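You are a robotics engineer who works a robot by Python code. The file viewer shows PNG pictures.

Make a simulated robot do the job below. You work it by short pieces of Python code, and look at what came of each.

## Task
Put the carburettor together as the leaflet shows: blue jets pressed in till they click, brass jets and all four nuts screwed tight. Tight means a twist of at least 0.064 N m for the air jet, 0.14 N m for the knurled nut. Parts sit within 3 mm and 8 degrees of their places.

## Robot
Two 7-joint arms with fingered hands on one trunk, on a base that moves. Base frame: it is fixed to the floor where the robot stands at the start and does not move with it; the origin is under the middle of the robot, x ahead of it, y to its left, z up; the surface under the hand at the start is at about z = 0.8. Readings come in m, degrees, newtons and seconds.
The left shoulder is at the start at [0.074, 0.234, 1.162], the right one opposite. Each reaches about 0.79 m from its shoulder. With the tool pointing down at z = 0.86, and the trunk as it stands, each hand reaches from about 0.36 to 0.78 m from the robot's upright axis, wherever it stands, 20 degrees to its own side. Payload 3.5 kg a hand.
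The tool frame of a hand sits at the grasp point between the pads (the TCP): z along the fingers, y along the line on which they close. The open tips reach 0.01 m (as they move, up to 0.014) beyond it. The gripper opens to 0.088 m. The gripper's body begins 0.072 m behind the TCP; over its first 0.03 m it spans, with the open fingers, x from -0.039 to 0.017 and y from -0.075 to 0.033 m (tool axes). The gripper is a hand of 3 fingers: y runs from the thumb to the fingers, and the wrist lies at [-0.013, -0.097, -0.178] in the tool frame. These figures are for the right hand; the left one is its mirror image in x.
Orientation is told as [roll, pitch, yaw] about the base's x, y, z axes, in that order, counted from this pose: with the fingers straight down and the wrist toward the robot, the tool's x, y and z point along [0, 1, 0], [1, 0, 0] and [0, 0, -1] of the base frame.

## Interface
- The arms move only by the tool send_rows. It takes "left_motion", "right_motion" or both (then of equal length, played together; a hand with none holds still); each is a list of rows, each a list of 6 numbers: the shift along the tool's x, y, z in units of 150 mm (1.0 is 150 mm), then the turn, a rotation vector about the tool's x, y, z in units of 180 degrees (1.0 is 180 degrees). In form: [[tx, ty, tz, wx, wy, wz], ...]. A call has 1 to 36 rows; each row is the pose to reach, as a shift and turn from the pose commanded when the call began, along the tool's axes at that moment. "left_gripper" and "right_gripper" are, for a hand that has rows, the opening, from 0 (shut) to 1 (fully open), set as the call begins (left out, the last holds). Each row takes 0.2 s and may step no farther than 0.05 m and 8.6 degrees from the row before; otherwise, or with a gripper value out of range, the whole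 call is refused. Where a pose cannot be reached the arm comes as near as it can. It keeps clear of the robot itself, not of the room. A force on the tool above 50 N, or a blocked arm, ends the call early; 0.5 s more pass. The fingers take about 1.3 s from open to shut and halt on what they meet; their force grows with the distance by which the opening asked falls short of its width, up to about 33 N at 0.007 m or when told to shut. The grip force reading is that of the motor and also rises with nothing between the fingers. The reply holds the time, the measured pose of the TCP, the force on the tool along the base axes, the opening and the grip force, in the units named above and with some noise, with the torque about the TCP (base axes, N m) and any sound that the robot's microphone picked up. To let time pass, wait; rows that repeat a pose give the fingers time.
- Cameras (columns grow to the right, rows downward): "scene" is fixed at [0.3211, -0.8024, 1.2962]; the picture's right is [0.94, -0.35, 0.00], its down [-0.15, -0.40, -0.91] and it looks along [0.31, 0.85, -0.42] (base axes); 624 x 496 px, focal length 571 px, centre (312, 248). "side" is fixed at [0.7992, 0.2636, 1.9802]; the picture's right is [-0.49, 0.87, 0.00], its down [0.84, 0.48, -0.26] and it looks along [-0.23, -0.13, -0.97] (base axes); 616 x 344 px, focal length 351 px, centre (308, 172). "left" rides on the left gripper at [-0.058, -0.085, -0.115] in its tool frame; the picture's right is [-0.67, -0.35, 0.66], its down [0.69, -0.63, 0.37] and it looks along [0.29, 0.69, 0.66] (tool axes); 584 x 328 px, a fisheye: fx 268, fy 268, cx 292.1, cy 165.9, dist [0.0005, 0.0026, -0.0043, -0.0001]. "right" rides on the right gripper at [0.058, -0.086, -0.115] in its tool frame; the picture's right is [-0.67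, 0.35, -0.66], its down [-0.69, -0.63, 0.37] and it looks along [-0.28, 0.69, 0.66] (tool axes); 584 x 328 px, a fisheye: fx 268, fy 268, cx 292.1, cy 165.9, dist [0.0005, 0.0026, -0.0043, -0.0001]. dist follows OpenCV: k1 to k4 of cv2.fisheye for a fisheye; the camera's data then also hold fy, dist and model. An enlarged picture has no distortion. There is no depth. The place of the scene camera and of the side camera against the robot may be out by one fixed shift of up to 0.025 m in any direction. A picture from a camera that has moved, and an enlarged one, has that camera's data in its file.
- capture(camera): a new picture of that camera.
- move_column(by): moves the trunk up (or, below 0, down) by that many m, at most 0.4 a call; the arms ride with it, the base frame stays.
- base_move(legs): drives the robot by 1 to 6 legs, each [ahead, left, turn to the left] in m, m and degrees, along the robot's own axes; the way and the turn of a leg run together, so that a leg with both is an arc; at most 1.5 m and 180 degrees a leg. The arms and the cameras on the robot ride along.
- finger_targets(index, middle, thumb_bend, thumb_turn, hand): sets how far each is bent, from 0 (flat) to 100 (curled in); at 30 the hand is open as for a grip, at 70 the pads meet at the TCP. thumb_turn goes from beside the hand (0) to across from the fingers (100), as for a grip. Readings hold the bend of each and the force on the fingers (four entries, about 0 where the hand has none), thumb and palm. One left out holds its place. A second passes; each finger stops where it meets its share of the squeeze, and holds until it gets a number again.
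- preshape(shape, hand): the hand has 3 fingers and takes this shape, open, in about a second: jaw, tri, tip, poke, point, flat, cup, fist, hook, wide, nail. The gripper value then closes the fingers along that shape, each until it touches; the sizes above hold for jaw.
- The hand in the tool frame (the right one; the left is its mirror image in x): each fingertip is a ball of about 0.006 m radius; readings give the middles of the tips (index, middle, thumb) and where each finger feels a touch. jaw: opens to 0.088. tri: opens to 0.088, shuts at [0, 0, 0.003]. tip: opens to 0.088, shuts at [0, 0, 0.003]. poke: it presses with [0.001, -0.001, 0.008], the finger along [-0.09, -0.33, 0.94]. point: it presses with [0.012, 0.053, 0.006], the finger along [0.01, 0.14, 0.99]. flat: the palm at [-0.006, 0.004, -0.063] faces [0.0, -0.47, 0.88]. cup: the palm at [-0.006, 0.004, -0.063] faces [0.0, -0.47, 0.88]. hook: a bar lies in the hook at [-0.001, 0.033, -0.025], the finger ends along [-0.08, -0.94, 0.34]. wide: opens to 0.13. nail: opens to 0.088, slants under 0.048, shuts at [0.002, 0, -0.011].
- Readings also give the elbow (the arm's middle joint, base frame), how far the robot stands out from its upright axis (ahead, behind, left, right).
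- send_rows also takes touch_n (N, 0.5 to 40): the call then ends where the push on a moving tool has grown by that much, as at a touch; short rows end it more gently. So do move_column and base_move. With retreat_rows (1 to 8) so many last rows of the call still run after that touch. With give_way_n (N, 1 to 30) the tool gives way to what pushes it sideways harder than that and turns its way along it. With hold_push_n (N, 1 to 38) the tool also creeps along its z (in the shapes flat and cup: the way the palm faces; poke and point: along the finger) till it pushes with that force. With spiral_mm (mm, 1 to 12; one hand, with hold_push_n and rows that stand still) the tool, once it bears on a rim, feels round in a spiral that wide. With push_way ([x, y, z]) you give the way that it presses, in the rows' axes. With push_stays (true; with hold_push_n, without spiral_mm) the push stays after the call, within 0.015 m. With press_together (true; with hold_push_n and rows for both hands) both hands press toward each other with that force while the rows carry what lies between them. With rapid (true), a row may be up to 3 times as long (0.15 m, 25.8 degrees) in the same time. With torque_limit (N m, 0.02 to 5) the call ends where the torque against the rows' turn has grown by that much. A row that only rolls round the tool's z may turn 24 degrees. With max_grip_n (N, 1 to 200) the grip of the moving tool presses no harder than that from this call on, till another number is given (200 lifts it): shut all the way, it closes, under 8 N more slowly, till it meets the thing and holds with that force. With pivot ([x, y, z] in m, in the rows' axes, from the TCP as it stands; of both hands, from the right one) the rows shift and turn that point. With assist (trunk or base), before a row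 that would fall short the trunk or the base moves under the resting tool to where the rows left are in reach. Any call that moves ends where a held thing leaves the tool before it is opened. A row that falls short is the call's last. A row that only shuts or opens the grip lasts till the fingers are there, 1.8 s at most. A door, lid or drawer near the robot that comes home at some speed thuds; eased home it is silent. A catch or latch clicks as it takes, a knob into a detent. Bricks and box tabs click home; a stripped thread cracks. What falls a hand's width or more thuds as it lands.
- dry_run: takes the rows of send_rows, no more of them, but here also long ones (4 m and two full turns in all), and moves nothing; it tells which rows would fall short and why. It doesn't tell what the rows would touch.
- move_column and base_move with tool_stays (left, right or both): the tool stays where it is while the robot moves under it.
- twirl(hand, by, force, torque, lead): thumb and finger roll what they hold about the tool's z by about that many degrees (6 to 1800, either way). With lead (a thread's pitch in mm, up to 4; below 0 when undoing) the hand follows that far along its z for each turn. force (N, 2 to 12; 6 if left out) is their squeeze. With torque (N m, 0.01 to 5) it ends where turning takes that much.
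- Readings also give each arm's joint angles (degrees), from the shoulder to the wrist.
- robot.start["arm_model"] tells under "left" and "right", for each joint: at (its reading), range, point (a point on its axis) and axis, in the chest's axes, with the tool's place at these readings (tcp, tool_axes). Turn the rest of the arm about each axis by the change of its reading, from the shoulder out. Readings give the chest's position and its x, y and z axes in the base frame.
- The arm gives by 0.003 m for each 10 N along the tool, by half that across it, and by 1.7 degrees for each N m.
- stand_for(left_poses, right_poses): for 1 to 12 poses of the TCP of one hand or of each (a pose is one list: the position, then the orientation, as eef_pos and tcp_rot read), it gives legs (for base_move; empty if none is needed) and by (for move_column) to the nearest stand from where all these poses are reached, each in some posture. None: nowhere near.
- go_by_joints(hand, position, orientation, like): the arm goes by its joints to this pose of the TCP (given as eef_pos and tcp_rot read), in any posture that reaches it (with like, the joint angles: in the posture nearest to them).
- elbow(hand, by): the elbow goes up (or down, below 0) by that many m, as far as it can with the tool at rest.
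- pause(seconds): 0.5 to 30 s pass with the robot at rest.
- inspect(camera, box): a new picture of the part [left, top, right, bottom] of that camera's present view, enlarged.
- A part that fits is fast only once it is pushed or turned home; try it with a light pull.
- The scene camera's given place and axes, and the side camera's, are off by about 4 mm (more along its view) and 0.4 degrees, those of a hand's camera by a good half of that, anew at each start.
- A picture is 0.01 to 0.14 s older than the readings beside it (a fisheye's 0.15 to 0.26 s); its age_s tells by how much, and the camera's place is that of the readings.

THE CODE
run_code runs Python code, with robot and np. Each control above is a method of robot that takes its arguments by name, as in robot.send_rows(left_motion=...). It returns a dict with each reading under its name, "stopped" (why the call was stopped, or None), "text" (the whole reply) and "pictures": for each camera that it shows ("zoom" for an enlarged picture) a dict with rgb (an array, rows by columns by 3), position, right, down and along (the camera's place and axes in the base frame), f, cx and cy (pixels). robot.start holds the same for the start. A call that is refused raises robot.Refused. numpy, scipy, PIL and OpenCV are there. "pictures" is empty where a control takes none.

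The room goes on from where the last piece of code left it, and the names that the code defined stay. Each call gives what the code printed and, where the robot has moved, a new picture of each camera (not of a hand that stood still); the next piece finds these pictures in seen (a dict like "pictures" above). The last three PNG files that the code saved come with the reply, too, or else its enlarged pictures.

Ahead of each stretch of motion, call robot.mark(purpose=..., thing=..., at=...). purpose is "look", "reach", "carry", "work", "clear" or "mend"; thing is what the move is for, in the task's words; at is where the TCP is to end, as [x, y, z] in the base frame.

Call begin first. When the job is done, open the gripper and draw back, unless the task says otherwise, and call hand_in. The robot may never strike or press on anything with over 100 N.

Request:
begin()

```text
The code runs in /workdir/runs/start0.
time: 0.0
left_eef_pos: [0.4179, 0.1829, 1.146]
left_tcp_rot: [-0.1, 0.1, 0.1]
left_contact_force: [0.4, 0.1, -0.3]
left_moment: [-0.01, -0.01, -0.01]
left_opening: 0.0875
left_gripper_force: 0.1
left_shape: jaw
left_bend: [30.0, 30.0, 30.0, 97.0]
left_finger forces: [0.0, 0.1, 0.1, 0.0, 0.0, 0.0]
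left_fingertips: [[-0.0047, 0.0491, 0.0027], [0.0094, 0.0505, 0.0031], [0.0004, -0.0503, 0.0017]]
left_joint angles: [98.2, 78.9, -50.9, 131.2, 123.2, -114.6, 113.5]
left_elbow: [0.2462, 0.4648, 1.2518]
right_eef_pos: [0.4097, -0.1719, 1.1444]
right_tcp_rot: [0.0, 0.1, 0.0]
right_contact_force: [-0.3, 0.2, 0.7]
right_moment: [-0.01, -0.01, 0.01]
right_opening: 0.0875
right_gripper_force: 0.0
right_shape: jaw
right_bend: [30.0, 30.0, 30.0, 97.0]
right_finger forces: [0.0, 0.1, 0.1, 0.0, 0.1, 0.1]
right_fingertips: [[0.0059, 0.0496, 0.0019], [-0.0088, 0.05, 0.0029], [-0.0003, -0.0493, 0.0019]]
right_joint angles: [103.5, 79.0, -56.6, 132.9, -130.2, 111.8, -137.8]
right_elbow: [0.243, -0.462, 1.2651]
trunk travel left (down, up): [-0.225, 0.23]
robot x, y, heading: [-0.001, -0.0002, 0.0]
stands out: [0.481, 0.23, 0.529, 0.523]
chest position: [0.0161, -0.0, 1.1469]
chest axes: [[0.9898, 0.0, -0.1425], [0.0, 1.0, 0.0], [0.1425, 0.0, 0.9898]]
at 0 s; pictures: scene, right, left, side
```

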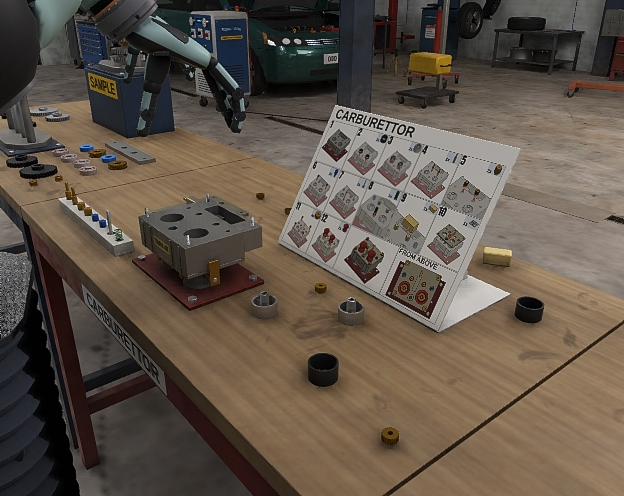

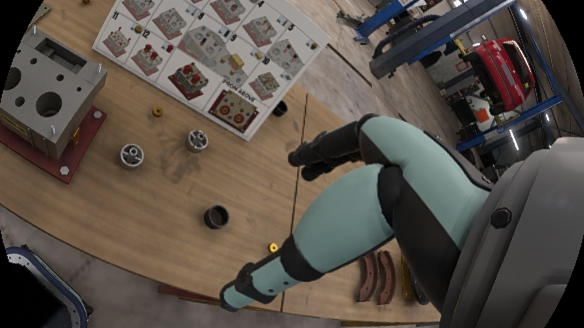

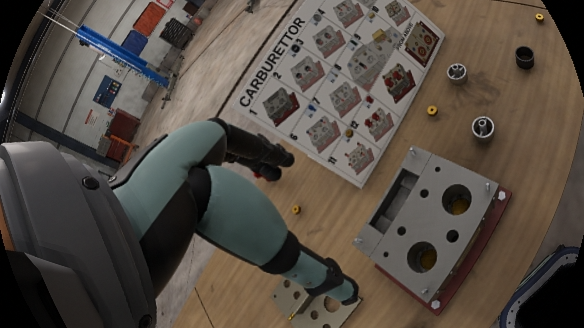

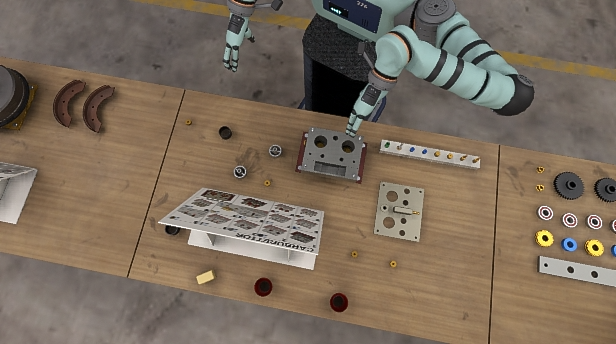

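```python
import numpy as np
from PIL import Image
print(robot.start.keys())
print(robot.start["arm_model"])
for k,v in robot.start['pictures'].items():
    print(k,{a:b for a,b in v.items() if a!='rgb'})
r=robot.inspect(camera='scene',box=[270,95,530,340])
print(r['text'])
print(r['pictures']['zoom']['rgb'].shape)
```

```text
dict_keys(['stopped', 'text', 'time', 'left_eef_pos', 'left_tcp_rot', 'left_contact_force', 'left_moment', 'left_opening', 'left_gripper_force', 'left_shape', 'left_bend', 'left_finger forces', 'left_fingertips', 'left_joint angles', 'left_elbow', 'right_eef_pos', 'right_tcp_rot', 'right_contact_force', 'right_moment', 'right_opening', 'right_gripper_force', 'right_shape', 'right_bend', 'right_finger forces', 'right_fingertips', 'right_joint angles', 'right_elbow', 'trunk travel left (down, up)', 'robot x, y, heading', 'stands out', 'chest position', 'chest axes', 'pictures', 'arm_model'])
{'left': {'at': [98.16, 78.89, -50.93, 131.23, 123.18, -114.64, 113.47], 'range': [[-66.0, 170.0], [-23.0, 147.0], [-147.0, 147.0], [2.0, 144.0], [-164.0, 164.0], [-164.0, 164.0], [-172.0, 172.0]], 'point': [[0.0367, 0.173, 0.0009], [0.0563, 0.2336, 0.0227], [0.0987, 0.3078, 0.0521], [0.2143, 0.4646, 0.1376], [0.2477, 0.3833, 0.1761], [0.2733, 0.1956, 0.2193], [0.3124, 0.1955, 0.1807]], 'axis': [[0.0008, -0.9553, -0.2956], [-0.1445, -0.2926, 0.9453], [-0.4684, -0.8213, -0.3258], [0.6615, -0.0816, -0.7455], [-0.1317, 0.966, -0.2226], [-0.9144, 0.344, -0.2134], [-0.7109, 0.0004, 0.7033]], 'slides': [False, False, False, False, False, False, False], 'tcp': [0.3948, 0.1828, 0.0574], 'tool_axes': [[-0.0006, 1.0, -0.0013], [0.9895, 0.0008, 0.1446], [0.1446, -0.0012, -0.9895]]}, 'right': {'at': [103.46, 79.0, -56.64, 132.87, -130.19, 111.83, -137.85], 'range': [[-66.0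, 170.0], [-23.0, 147.0], [-147.0, 147.0], [2.0, 144.0], [-164.0, 164.0], [-164.0, 164.0], [-172.0, 172.0]], 'point': [[0.0367, -0.1731, 0.0009], [0.056, -0.2332, 0.0244], [0.0974, -0.3063, 0.0575], [0.211, -0.4601, 0.1509], [0.243, -0.376, 0.1844], [0.2659, -0.1855, 0.2156], [0.305, -0.1855, 0.1769]], 'axis': [[-0.0008, -0.9554, 0.2955], [0.2353, -0.2874, -0.9285], [0.4585, -0.8095, 0.3667], [-0.6677, -0.0415, 0.7433], [0.1179, 0.98, 0.1605], [-0.0542, 0.6422, -0.7646], [0.7103, 0.0006, -0.7039]], 'slides': [False, False, False, False, False, False, False], 'tcp': [0.3873, -0.1727, 0.0535], 'tool_axes': [[-0.0006, 1.0, 0.0003], [0.9896, 0.0005, 0.1436], [0.1436, 0.0004, -0.9896]]}}
scene {'position': array([ 0.3211, -0.8024,  1.2962]), 'right': array([ 0.9379, -0.3468,  0.    ]), 'down': array([-0.1469, -0.3974, -0.9058]), 'along': array([ 0.3141,  0.8496, -0.4237]), 'f': 570.8, 'cx': 312.0, 'cy': 248.0, 'age_s': 0.03}
right {'position': array([ 0.3233, -0.1158,  1.2574]), 'right': array([ 0.3507, -0.6682,  0.6562]), 'down': array([-0.6289, -0.6871, -0.3636]), 'along': array([ 0.6938, -0.2852, -0.6612]), 'f': 268.0, 'cx': 292.1, 'cy': 165.9, 'fy': 268.0, 'dist': array([ 0.0005,  0.0026, -0.0043, -0.0001]), 'model': 'fisheye', 'age_s': 0.23}
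left {'position': array([0.3338, 0.1245, 1.2617]), 'right': array([-0.3475, -0.6715, -0.6545]), 'down': array([-0.6316,  0.6836, -0.3658]), 'along': array([ 0.6931,  0.2863, -0.6616]), 'f': 268.0, 'cx': 292.1, 'cy': 165.9, 'fy': 268.0, 'dist': array([ 0.0005,  0.0026, -0.0043, -0.0001]), 'model': 'fisheye', 'age_s': 0.192}
side {'position': array([0.7992, 0.2636, 1.9802]), 'right': array([-0.4942,  0.8694,  0.    ]), 'down': array([ 0.839 ,  0.4769, -0.2618]), 'along': array([-0.2276, -0.1294, -0.9651]), 'f': 351.3, 'cx': 308.0, 'cy': 172.0, 'age_s': 0.029}
2.02 times; it has an f, cx and cy of its own
(496, 624, 3)
at 0 s; pictures: 002_zoom.png
```

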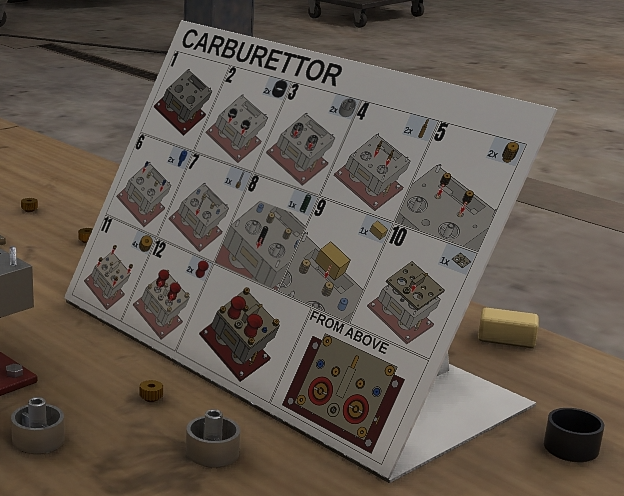

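```python
def zoom(cam,box,name=None,up=1):
    r=robot.inspect(camera=cam,box=[int(b) for b in box])
    p=r['pictures']['zoom']
    if name:
        im=Image.fromarray(p['rgb'])
        if up!=1: im=im.resize((int(im.width*up),int(im.height*up)),Image.LANCZOS)
        im.save(name)
    return p
zoom('scene',[315,115,419,198],'a.png',1.6)
zoom('scene',[405,135,509,218],'b.png',1.6)
zoom('scene',[295,155,399,238],'c.png',1.6)
```

```text
at 0 s; pictures: a.png, b.png, c.png
```

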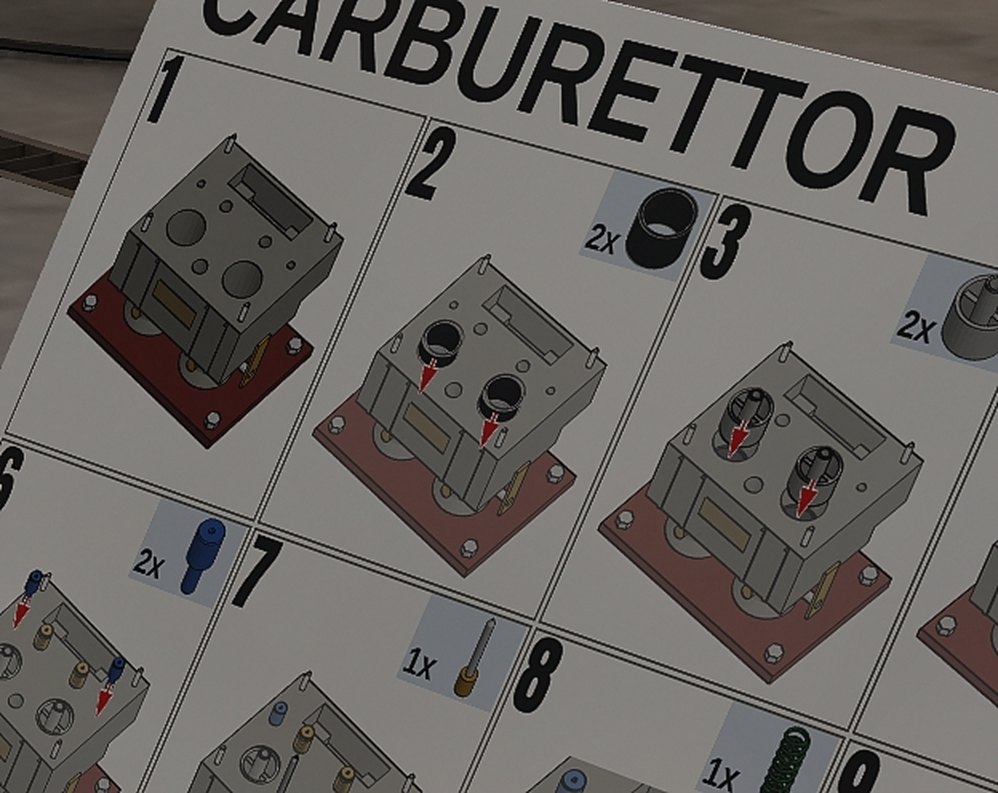

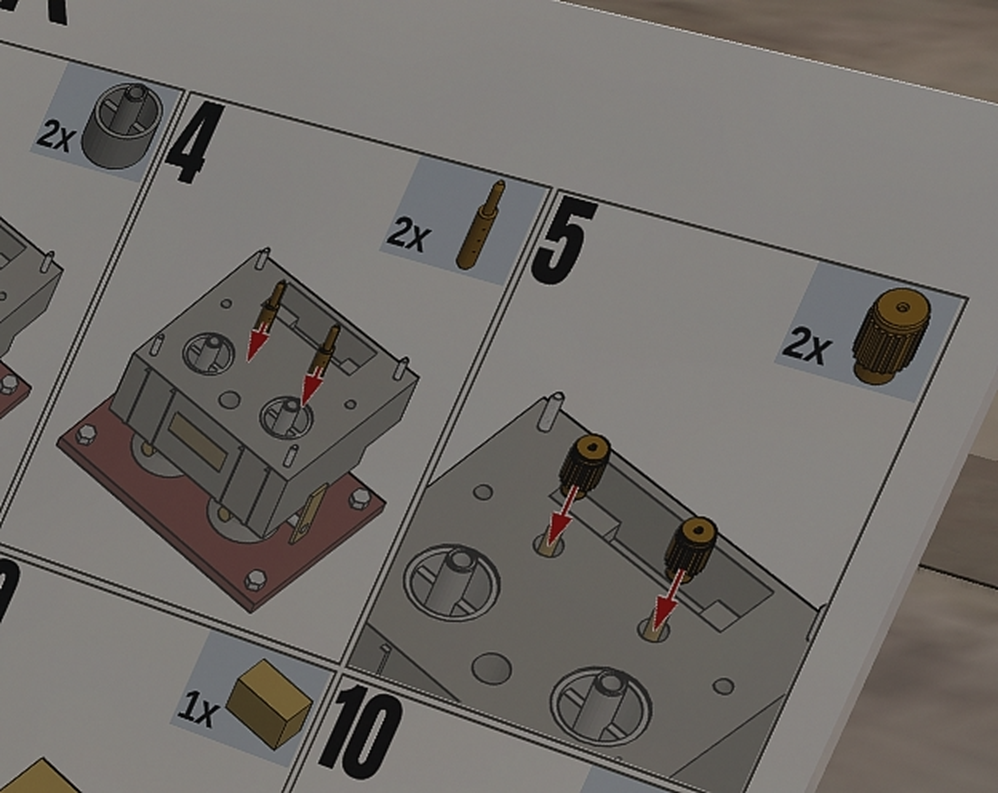

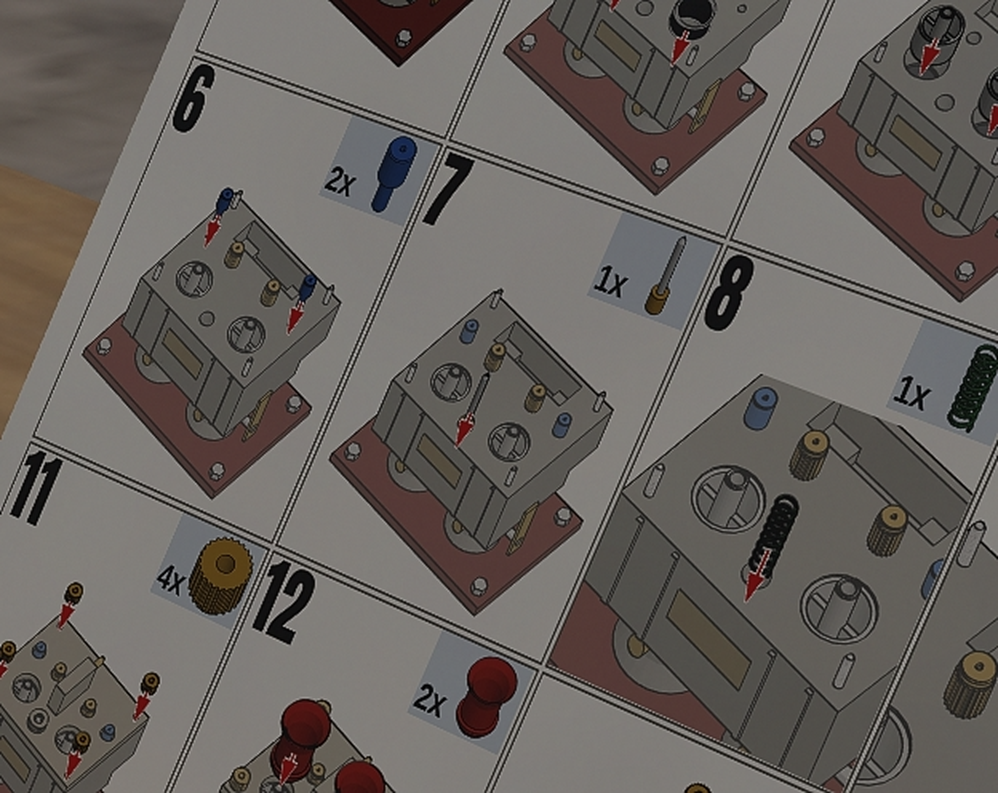

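```python
zoom('scene',[355,175,459,258],'a.png',1.6)
zoom('scene',[275,200,379,283],'b.png',1.6)
zoom('scene',[340,235,460,330],'c.png',1.6)
```

```text
at 0 s; pictures: a.png, b.png, c.png
```

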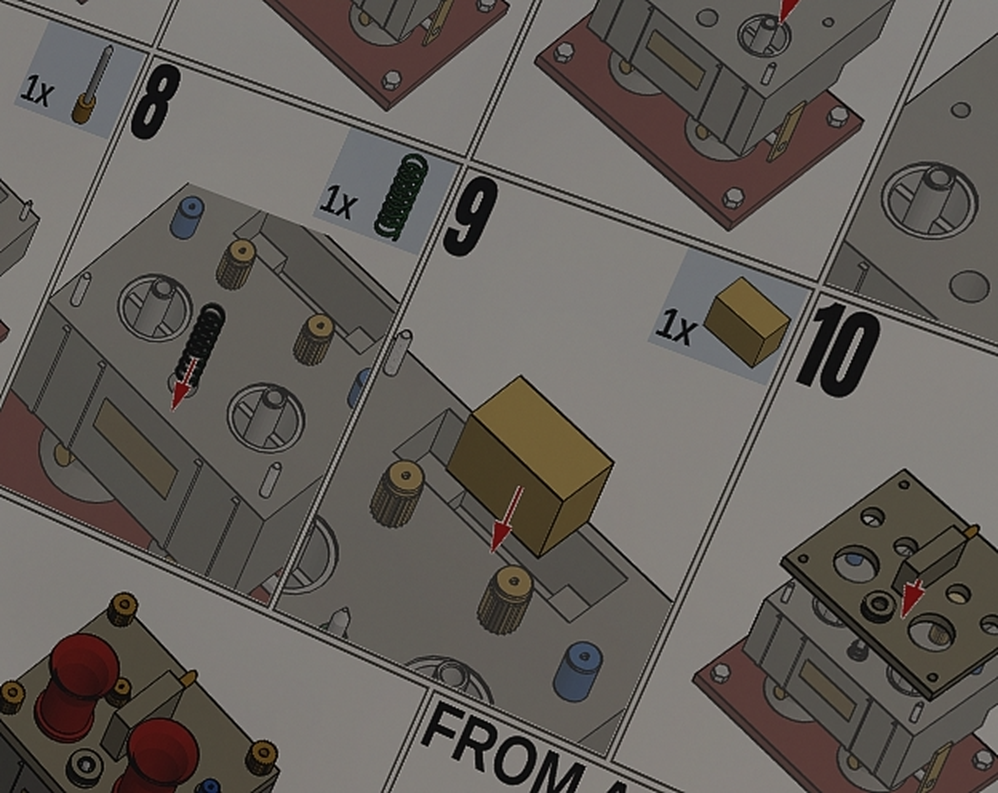

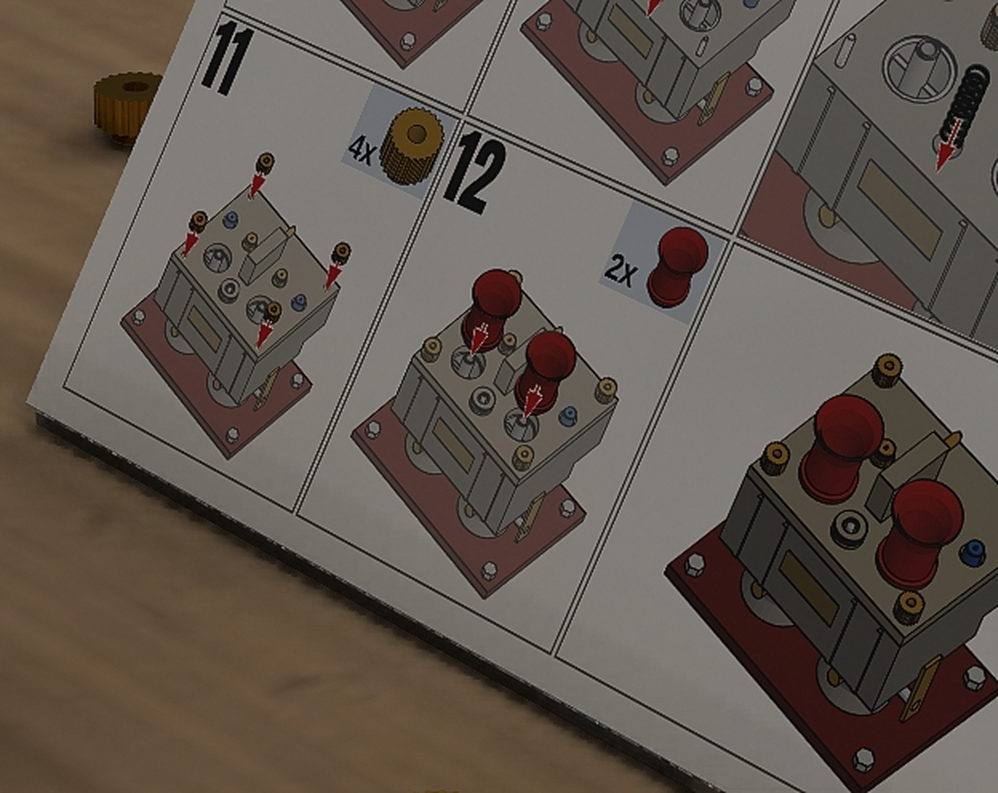

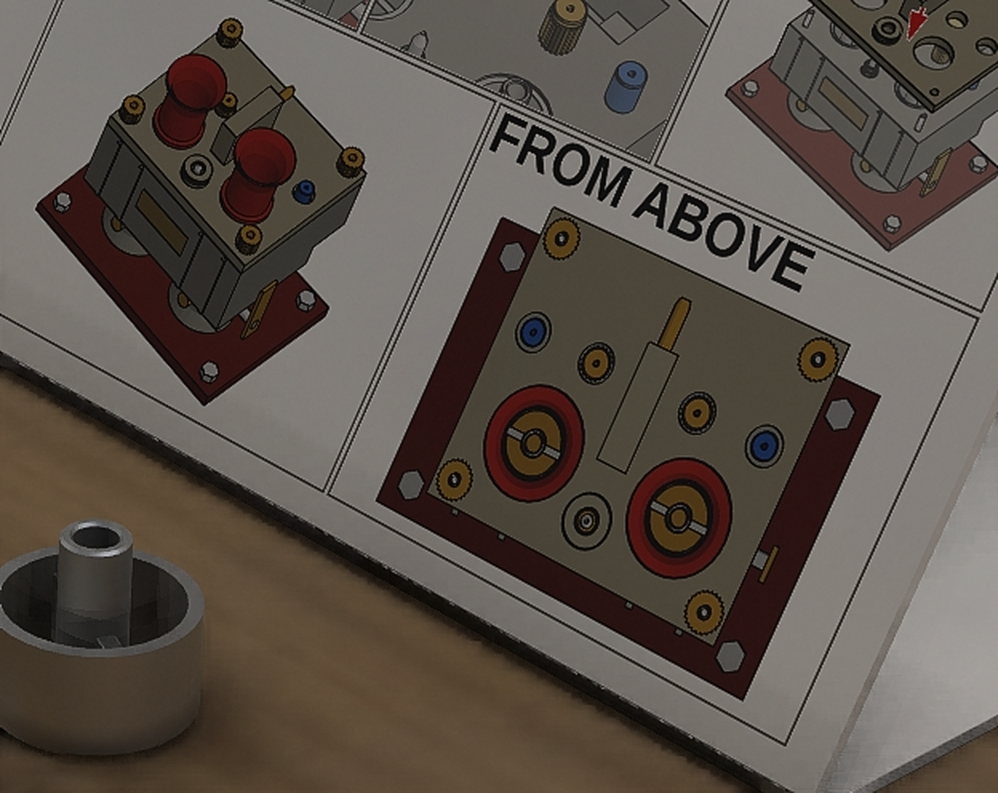

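```python
zoom('scene',[45,170,149,260],'a.png',1.6)
zoom('scene',[125,180,275,310],'b.png',1.6)
zoom('scene',[240,270,380,395],'c.png',1.6)
```

```text
at 0 s; pictures: a.png, b.png, c.png
```

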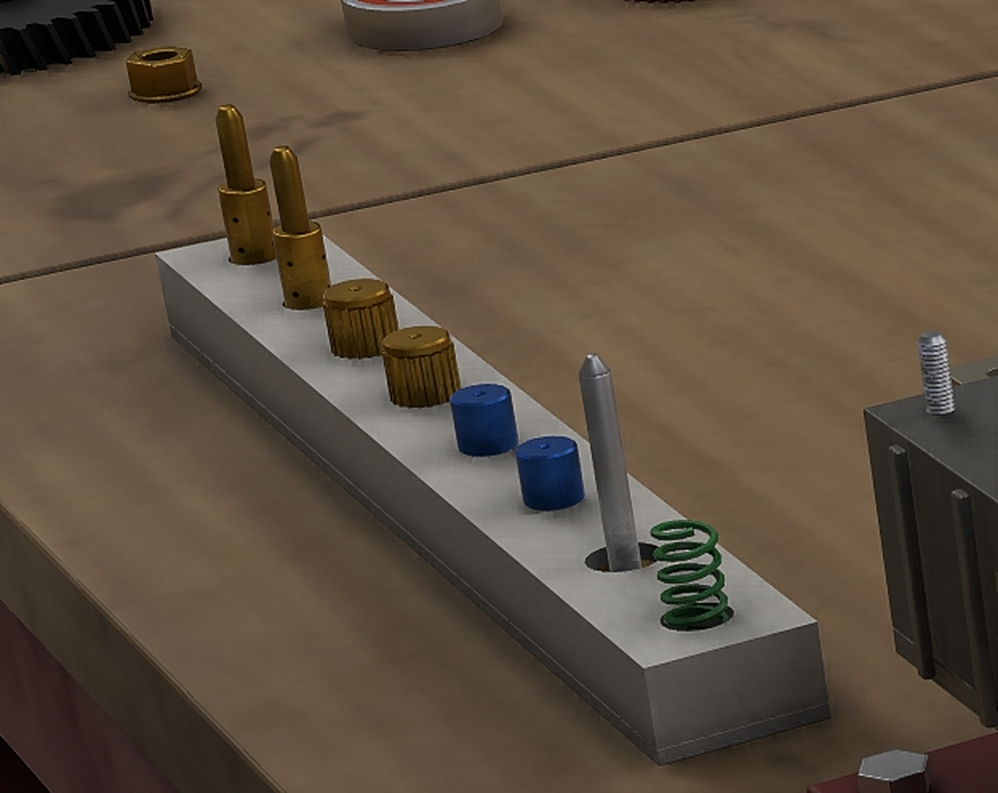

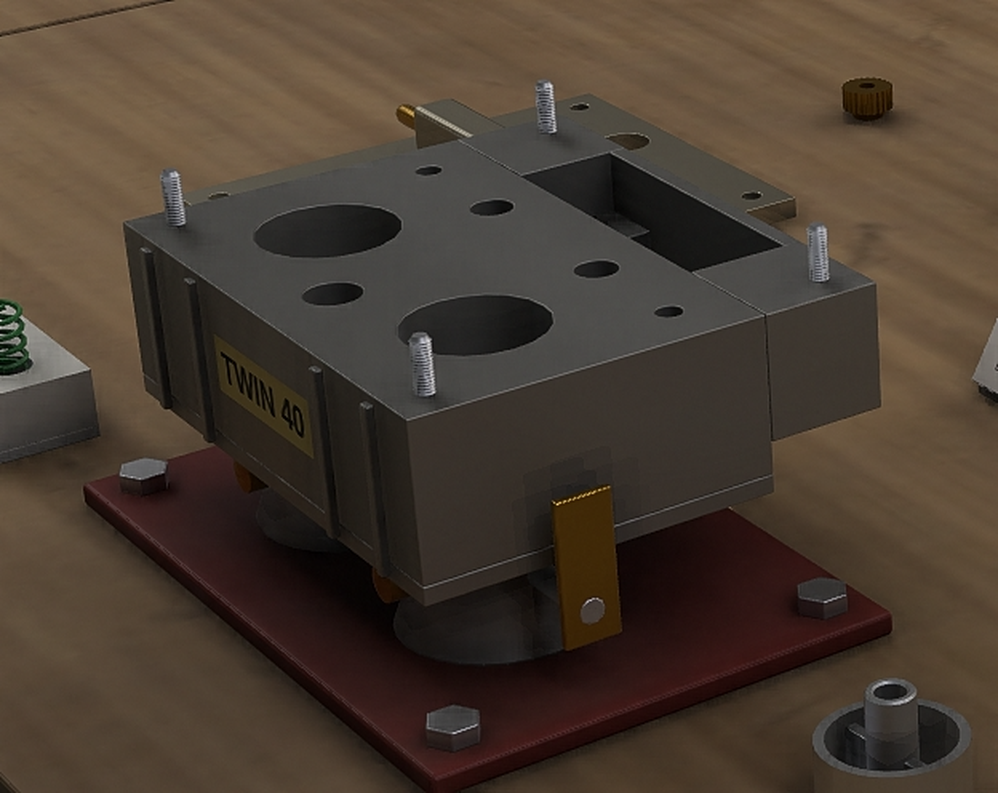

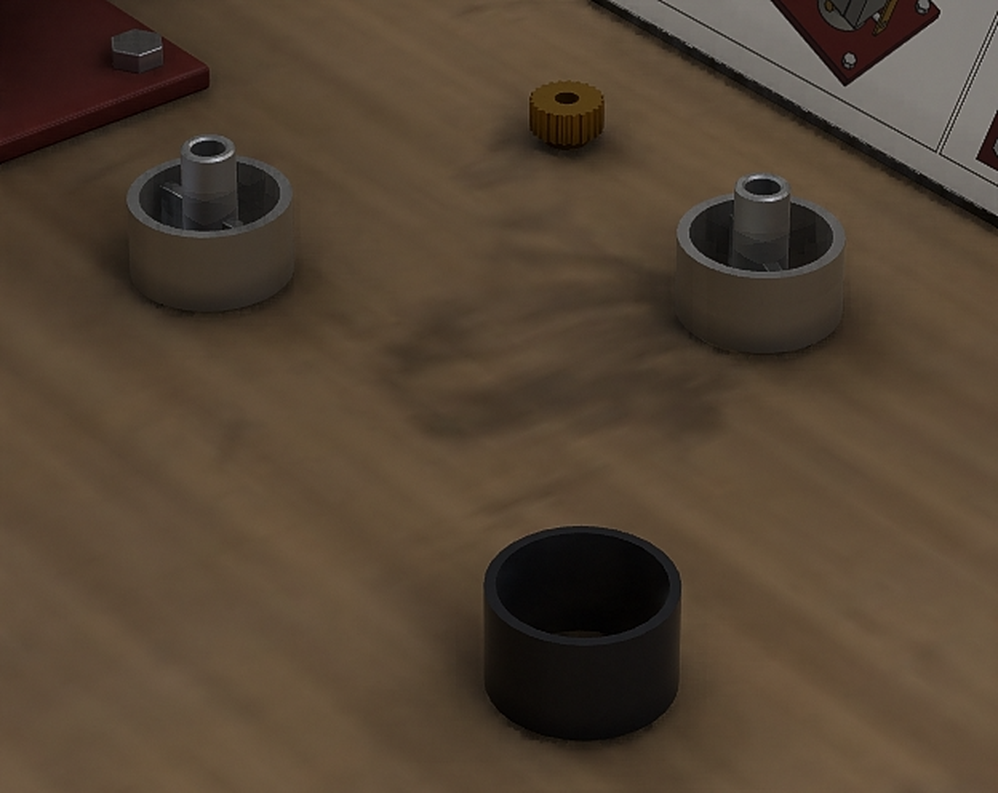

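```python
zoom('side',[280,120,384,185],'a.png',1.8)
zoom('side',[375,125,487,185],'b.png',1.8)
zoom('side',[335,175,460,275],'c.png',1.8)
```

```text
at 0 s; pictures: a.png, b.png, c.png
```

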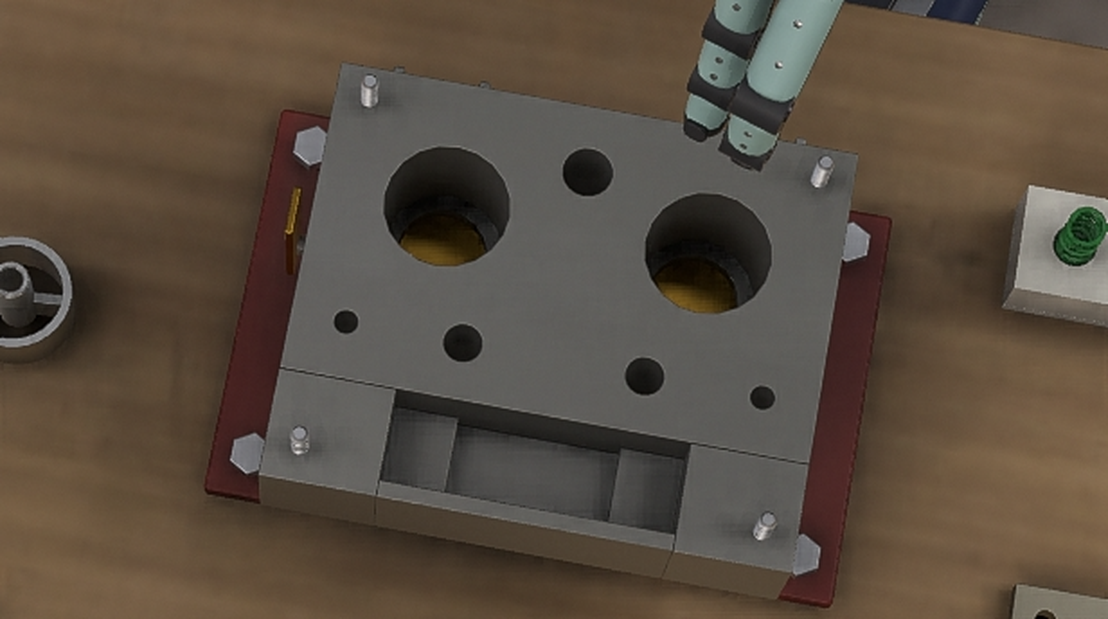

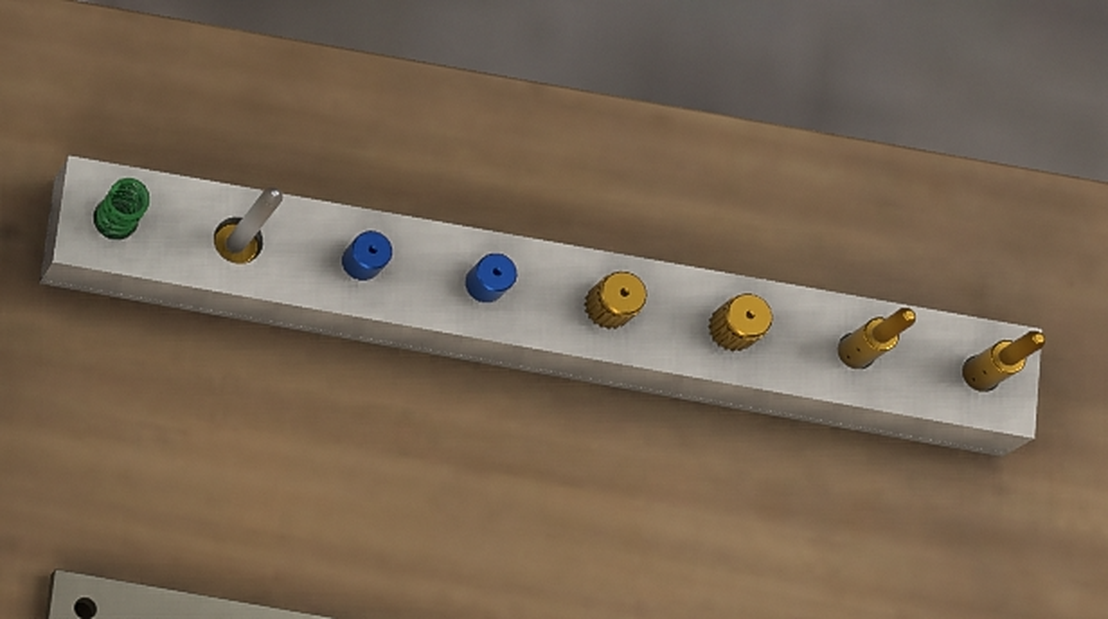

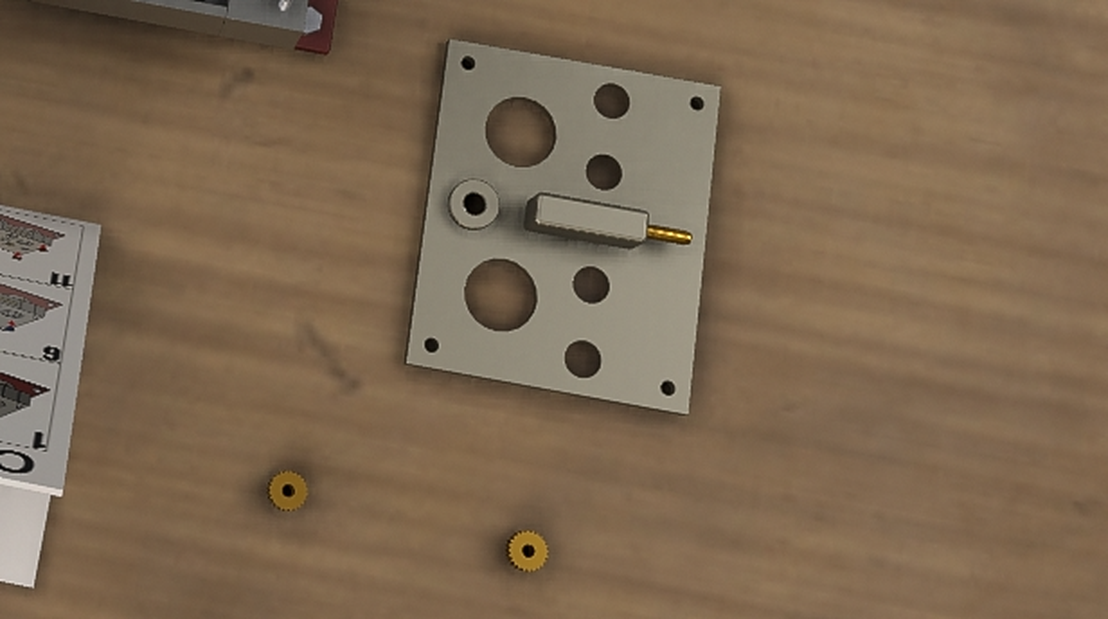

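```python
zoom('side',[175,110,299,195],'a.png',1.8)
zoom('side',[150,200,290,305],'b.png',1.8)
zoom('side',[245,255,365,325],'c.png',1.8)
```

```text
at 0 s; pictures: a.png, b.png, c.png
```

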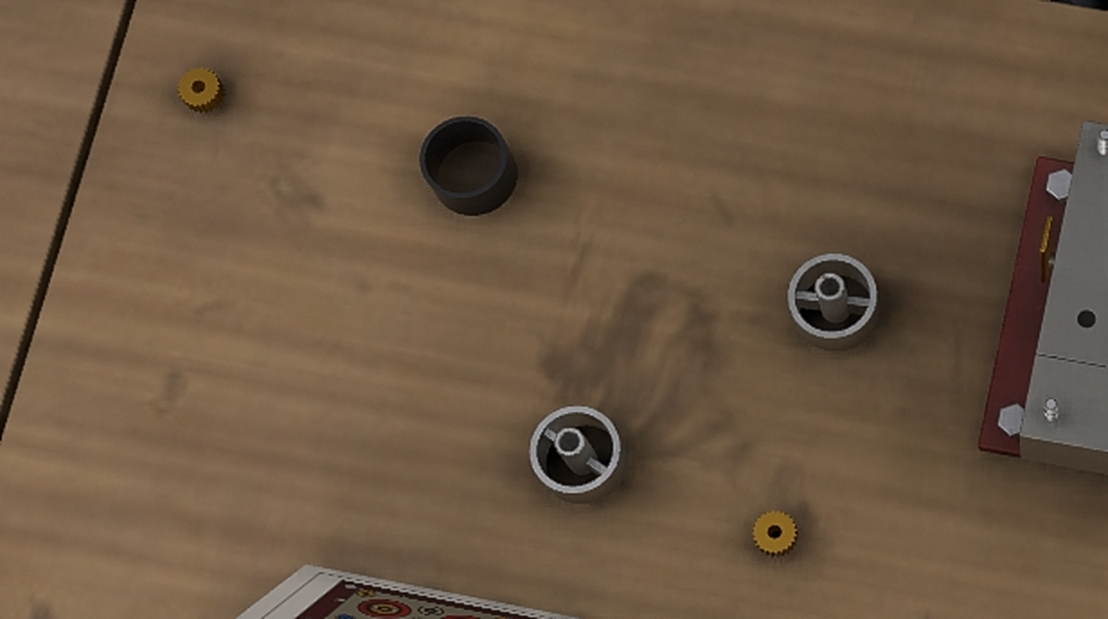

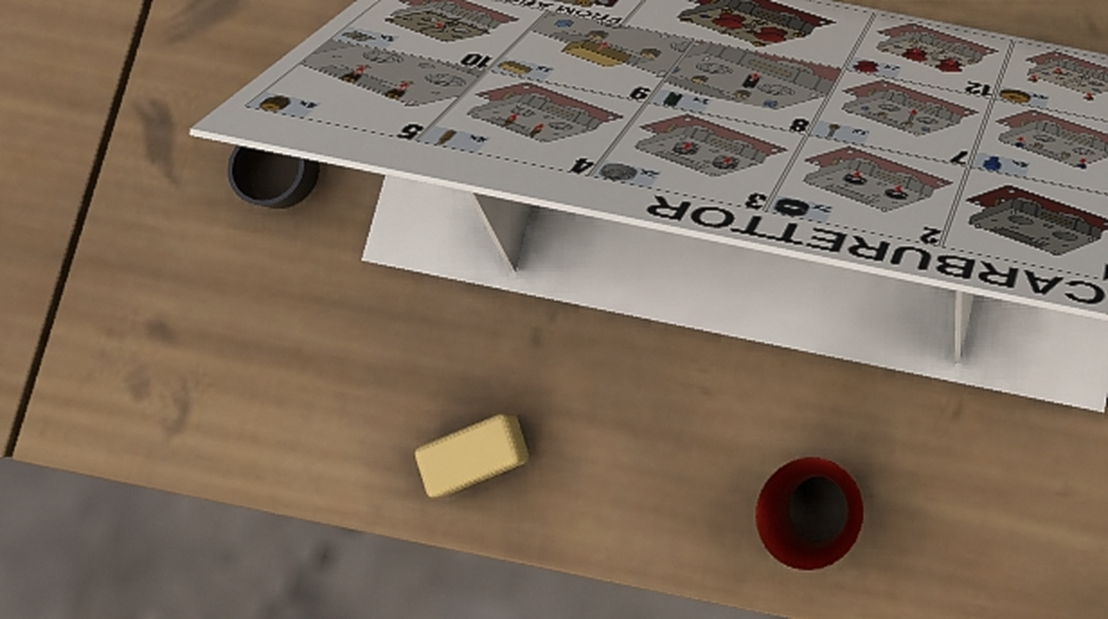

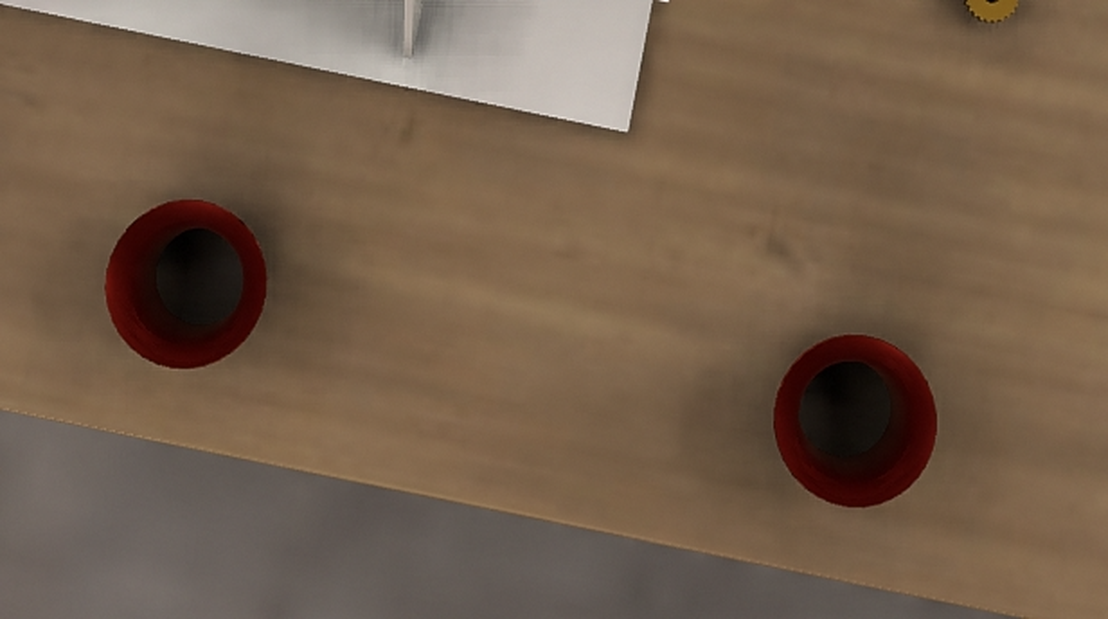

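```python
p=zoom('left',[345,140,525,320],'a.png',1.8)
print({a:b for a,b in p.items() if a!='rgb'},p['rgb'].shape)
p=zoom('right',[0,10,130,190],'b.png',1.8)
print({a:b for a,b in p.items() if a!='rgb'},p['rgb'].shape)
p=zoom('side',[280,120,384,185])
print({a:b for a,b in p.items() if a!='rgb'},p['rgb'].shape)
p=zoom('scene',[125,180,275,310])
print({a:b for a,b in p.items() if a!='rgb'},p['rgb'].shape)
import os; print(os.listdir('.'))
```

```text
{'position': array([0.3338, 0.1245, 1.2617]), 'right': array([-0.3475, -0.6715, -0.6545]), 'down': array([-0.6316,  0.6836, -0.3658]), 'along': array([ 0.6931,  0.2863, -0.6616]), 'f': 473.2, 'cx': -95.2, 'cy': 98.4, 'age_s': 0.192} (584, 584, 3)
{'position': array([ 0.3233, -0.1158,  1.2574]), 'right': array([ 0.3507, -0.6682,  0.6562]), 'down': array([-0.6289, -0.6871, -0.3636]), 'along': array([ 0.6938, -0.2852, -0.6612]), 'f': 253.4, 'cx': 543.2, 'cy': 543.2, 'age_s': 0.23} (584, 584, 3)
{'position': array([0.7992, 0.2636, 1.9802]), 'right': array([-0.4942,  0.8694,  0.    ]), 'down': array([ 0.839 ,  0.4769, -0.2618]), 'along': array([-0.2276, -0.1294, -0.9651]), 'f': 1859.4, 'cx': 181.0, 'cy': 275.2, 'age_s': 0.029} (344, 616, 3)
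{'position': array([ 0.3211, -0.8024,  1.2962]), 'right': array([ 0.9379, -0.3468,  0.    ]), 'down': array([-0.1469, -0.3974, -0.9058]), 'along': array([ 0.3141,  0.8496, -0.4237]), 'f': 2177.8, 'cx': 739.3, 'cy': 259.4, 'age_s': 0.03} (496, 624, 3)
['now.json', '.link', '.new', 'a.png', '.mark', 'c.png', '.shown', 'printed.txt', 'pics', 'b.png']
at 0 s; pictures: a.png, b.png
```

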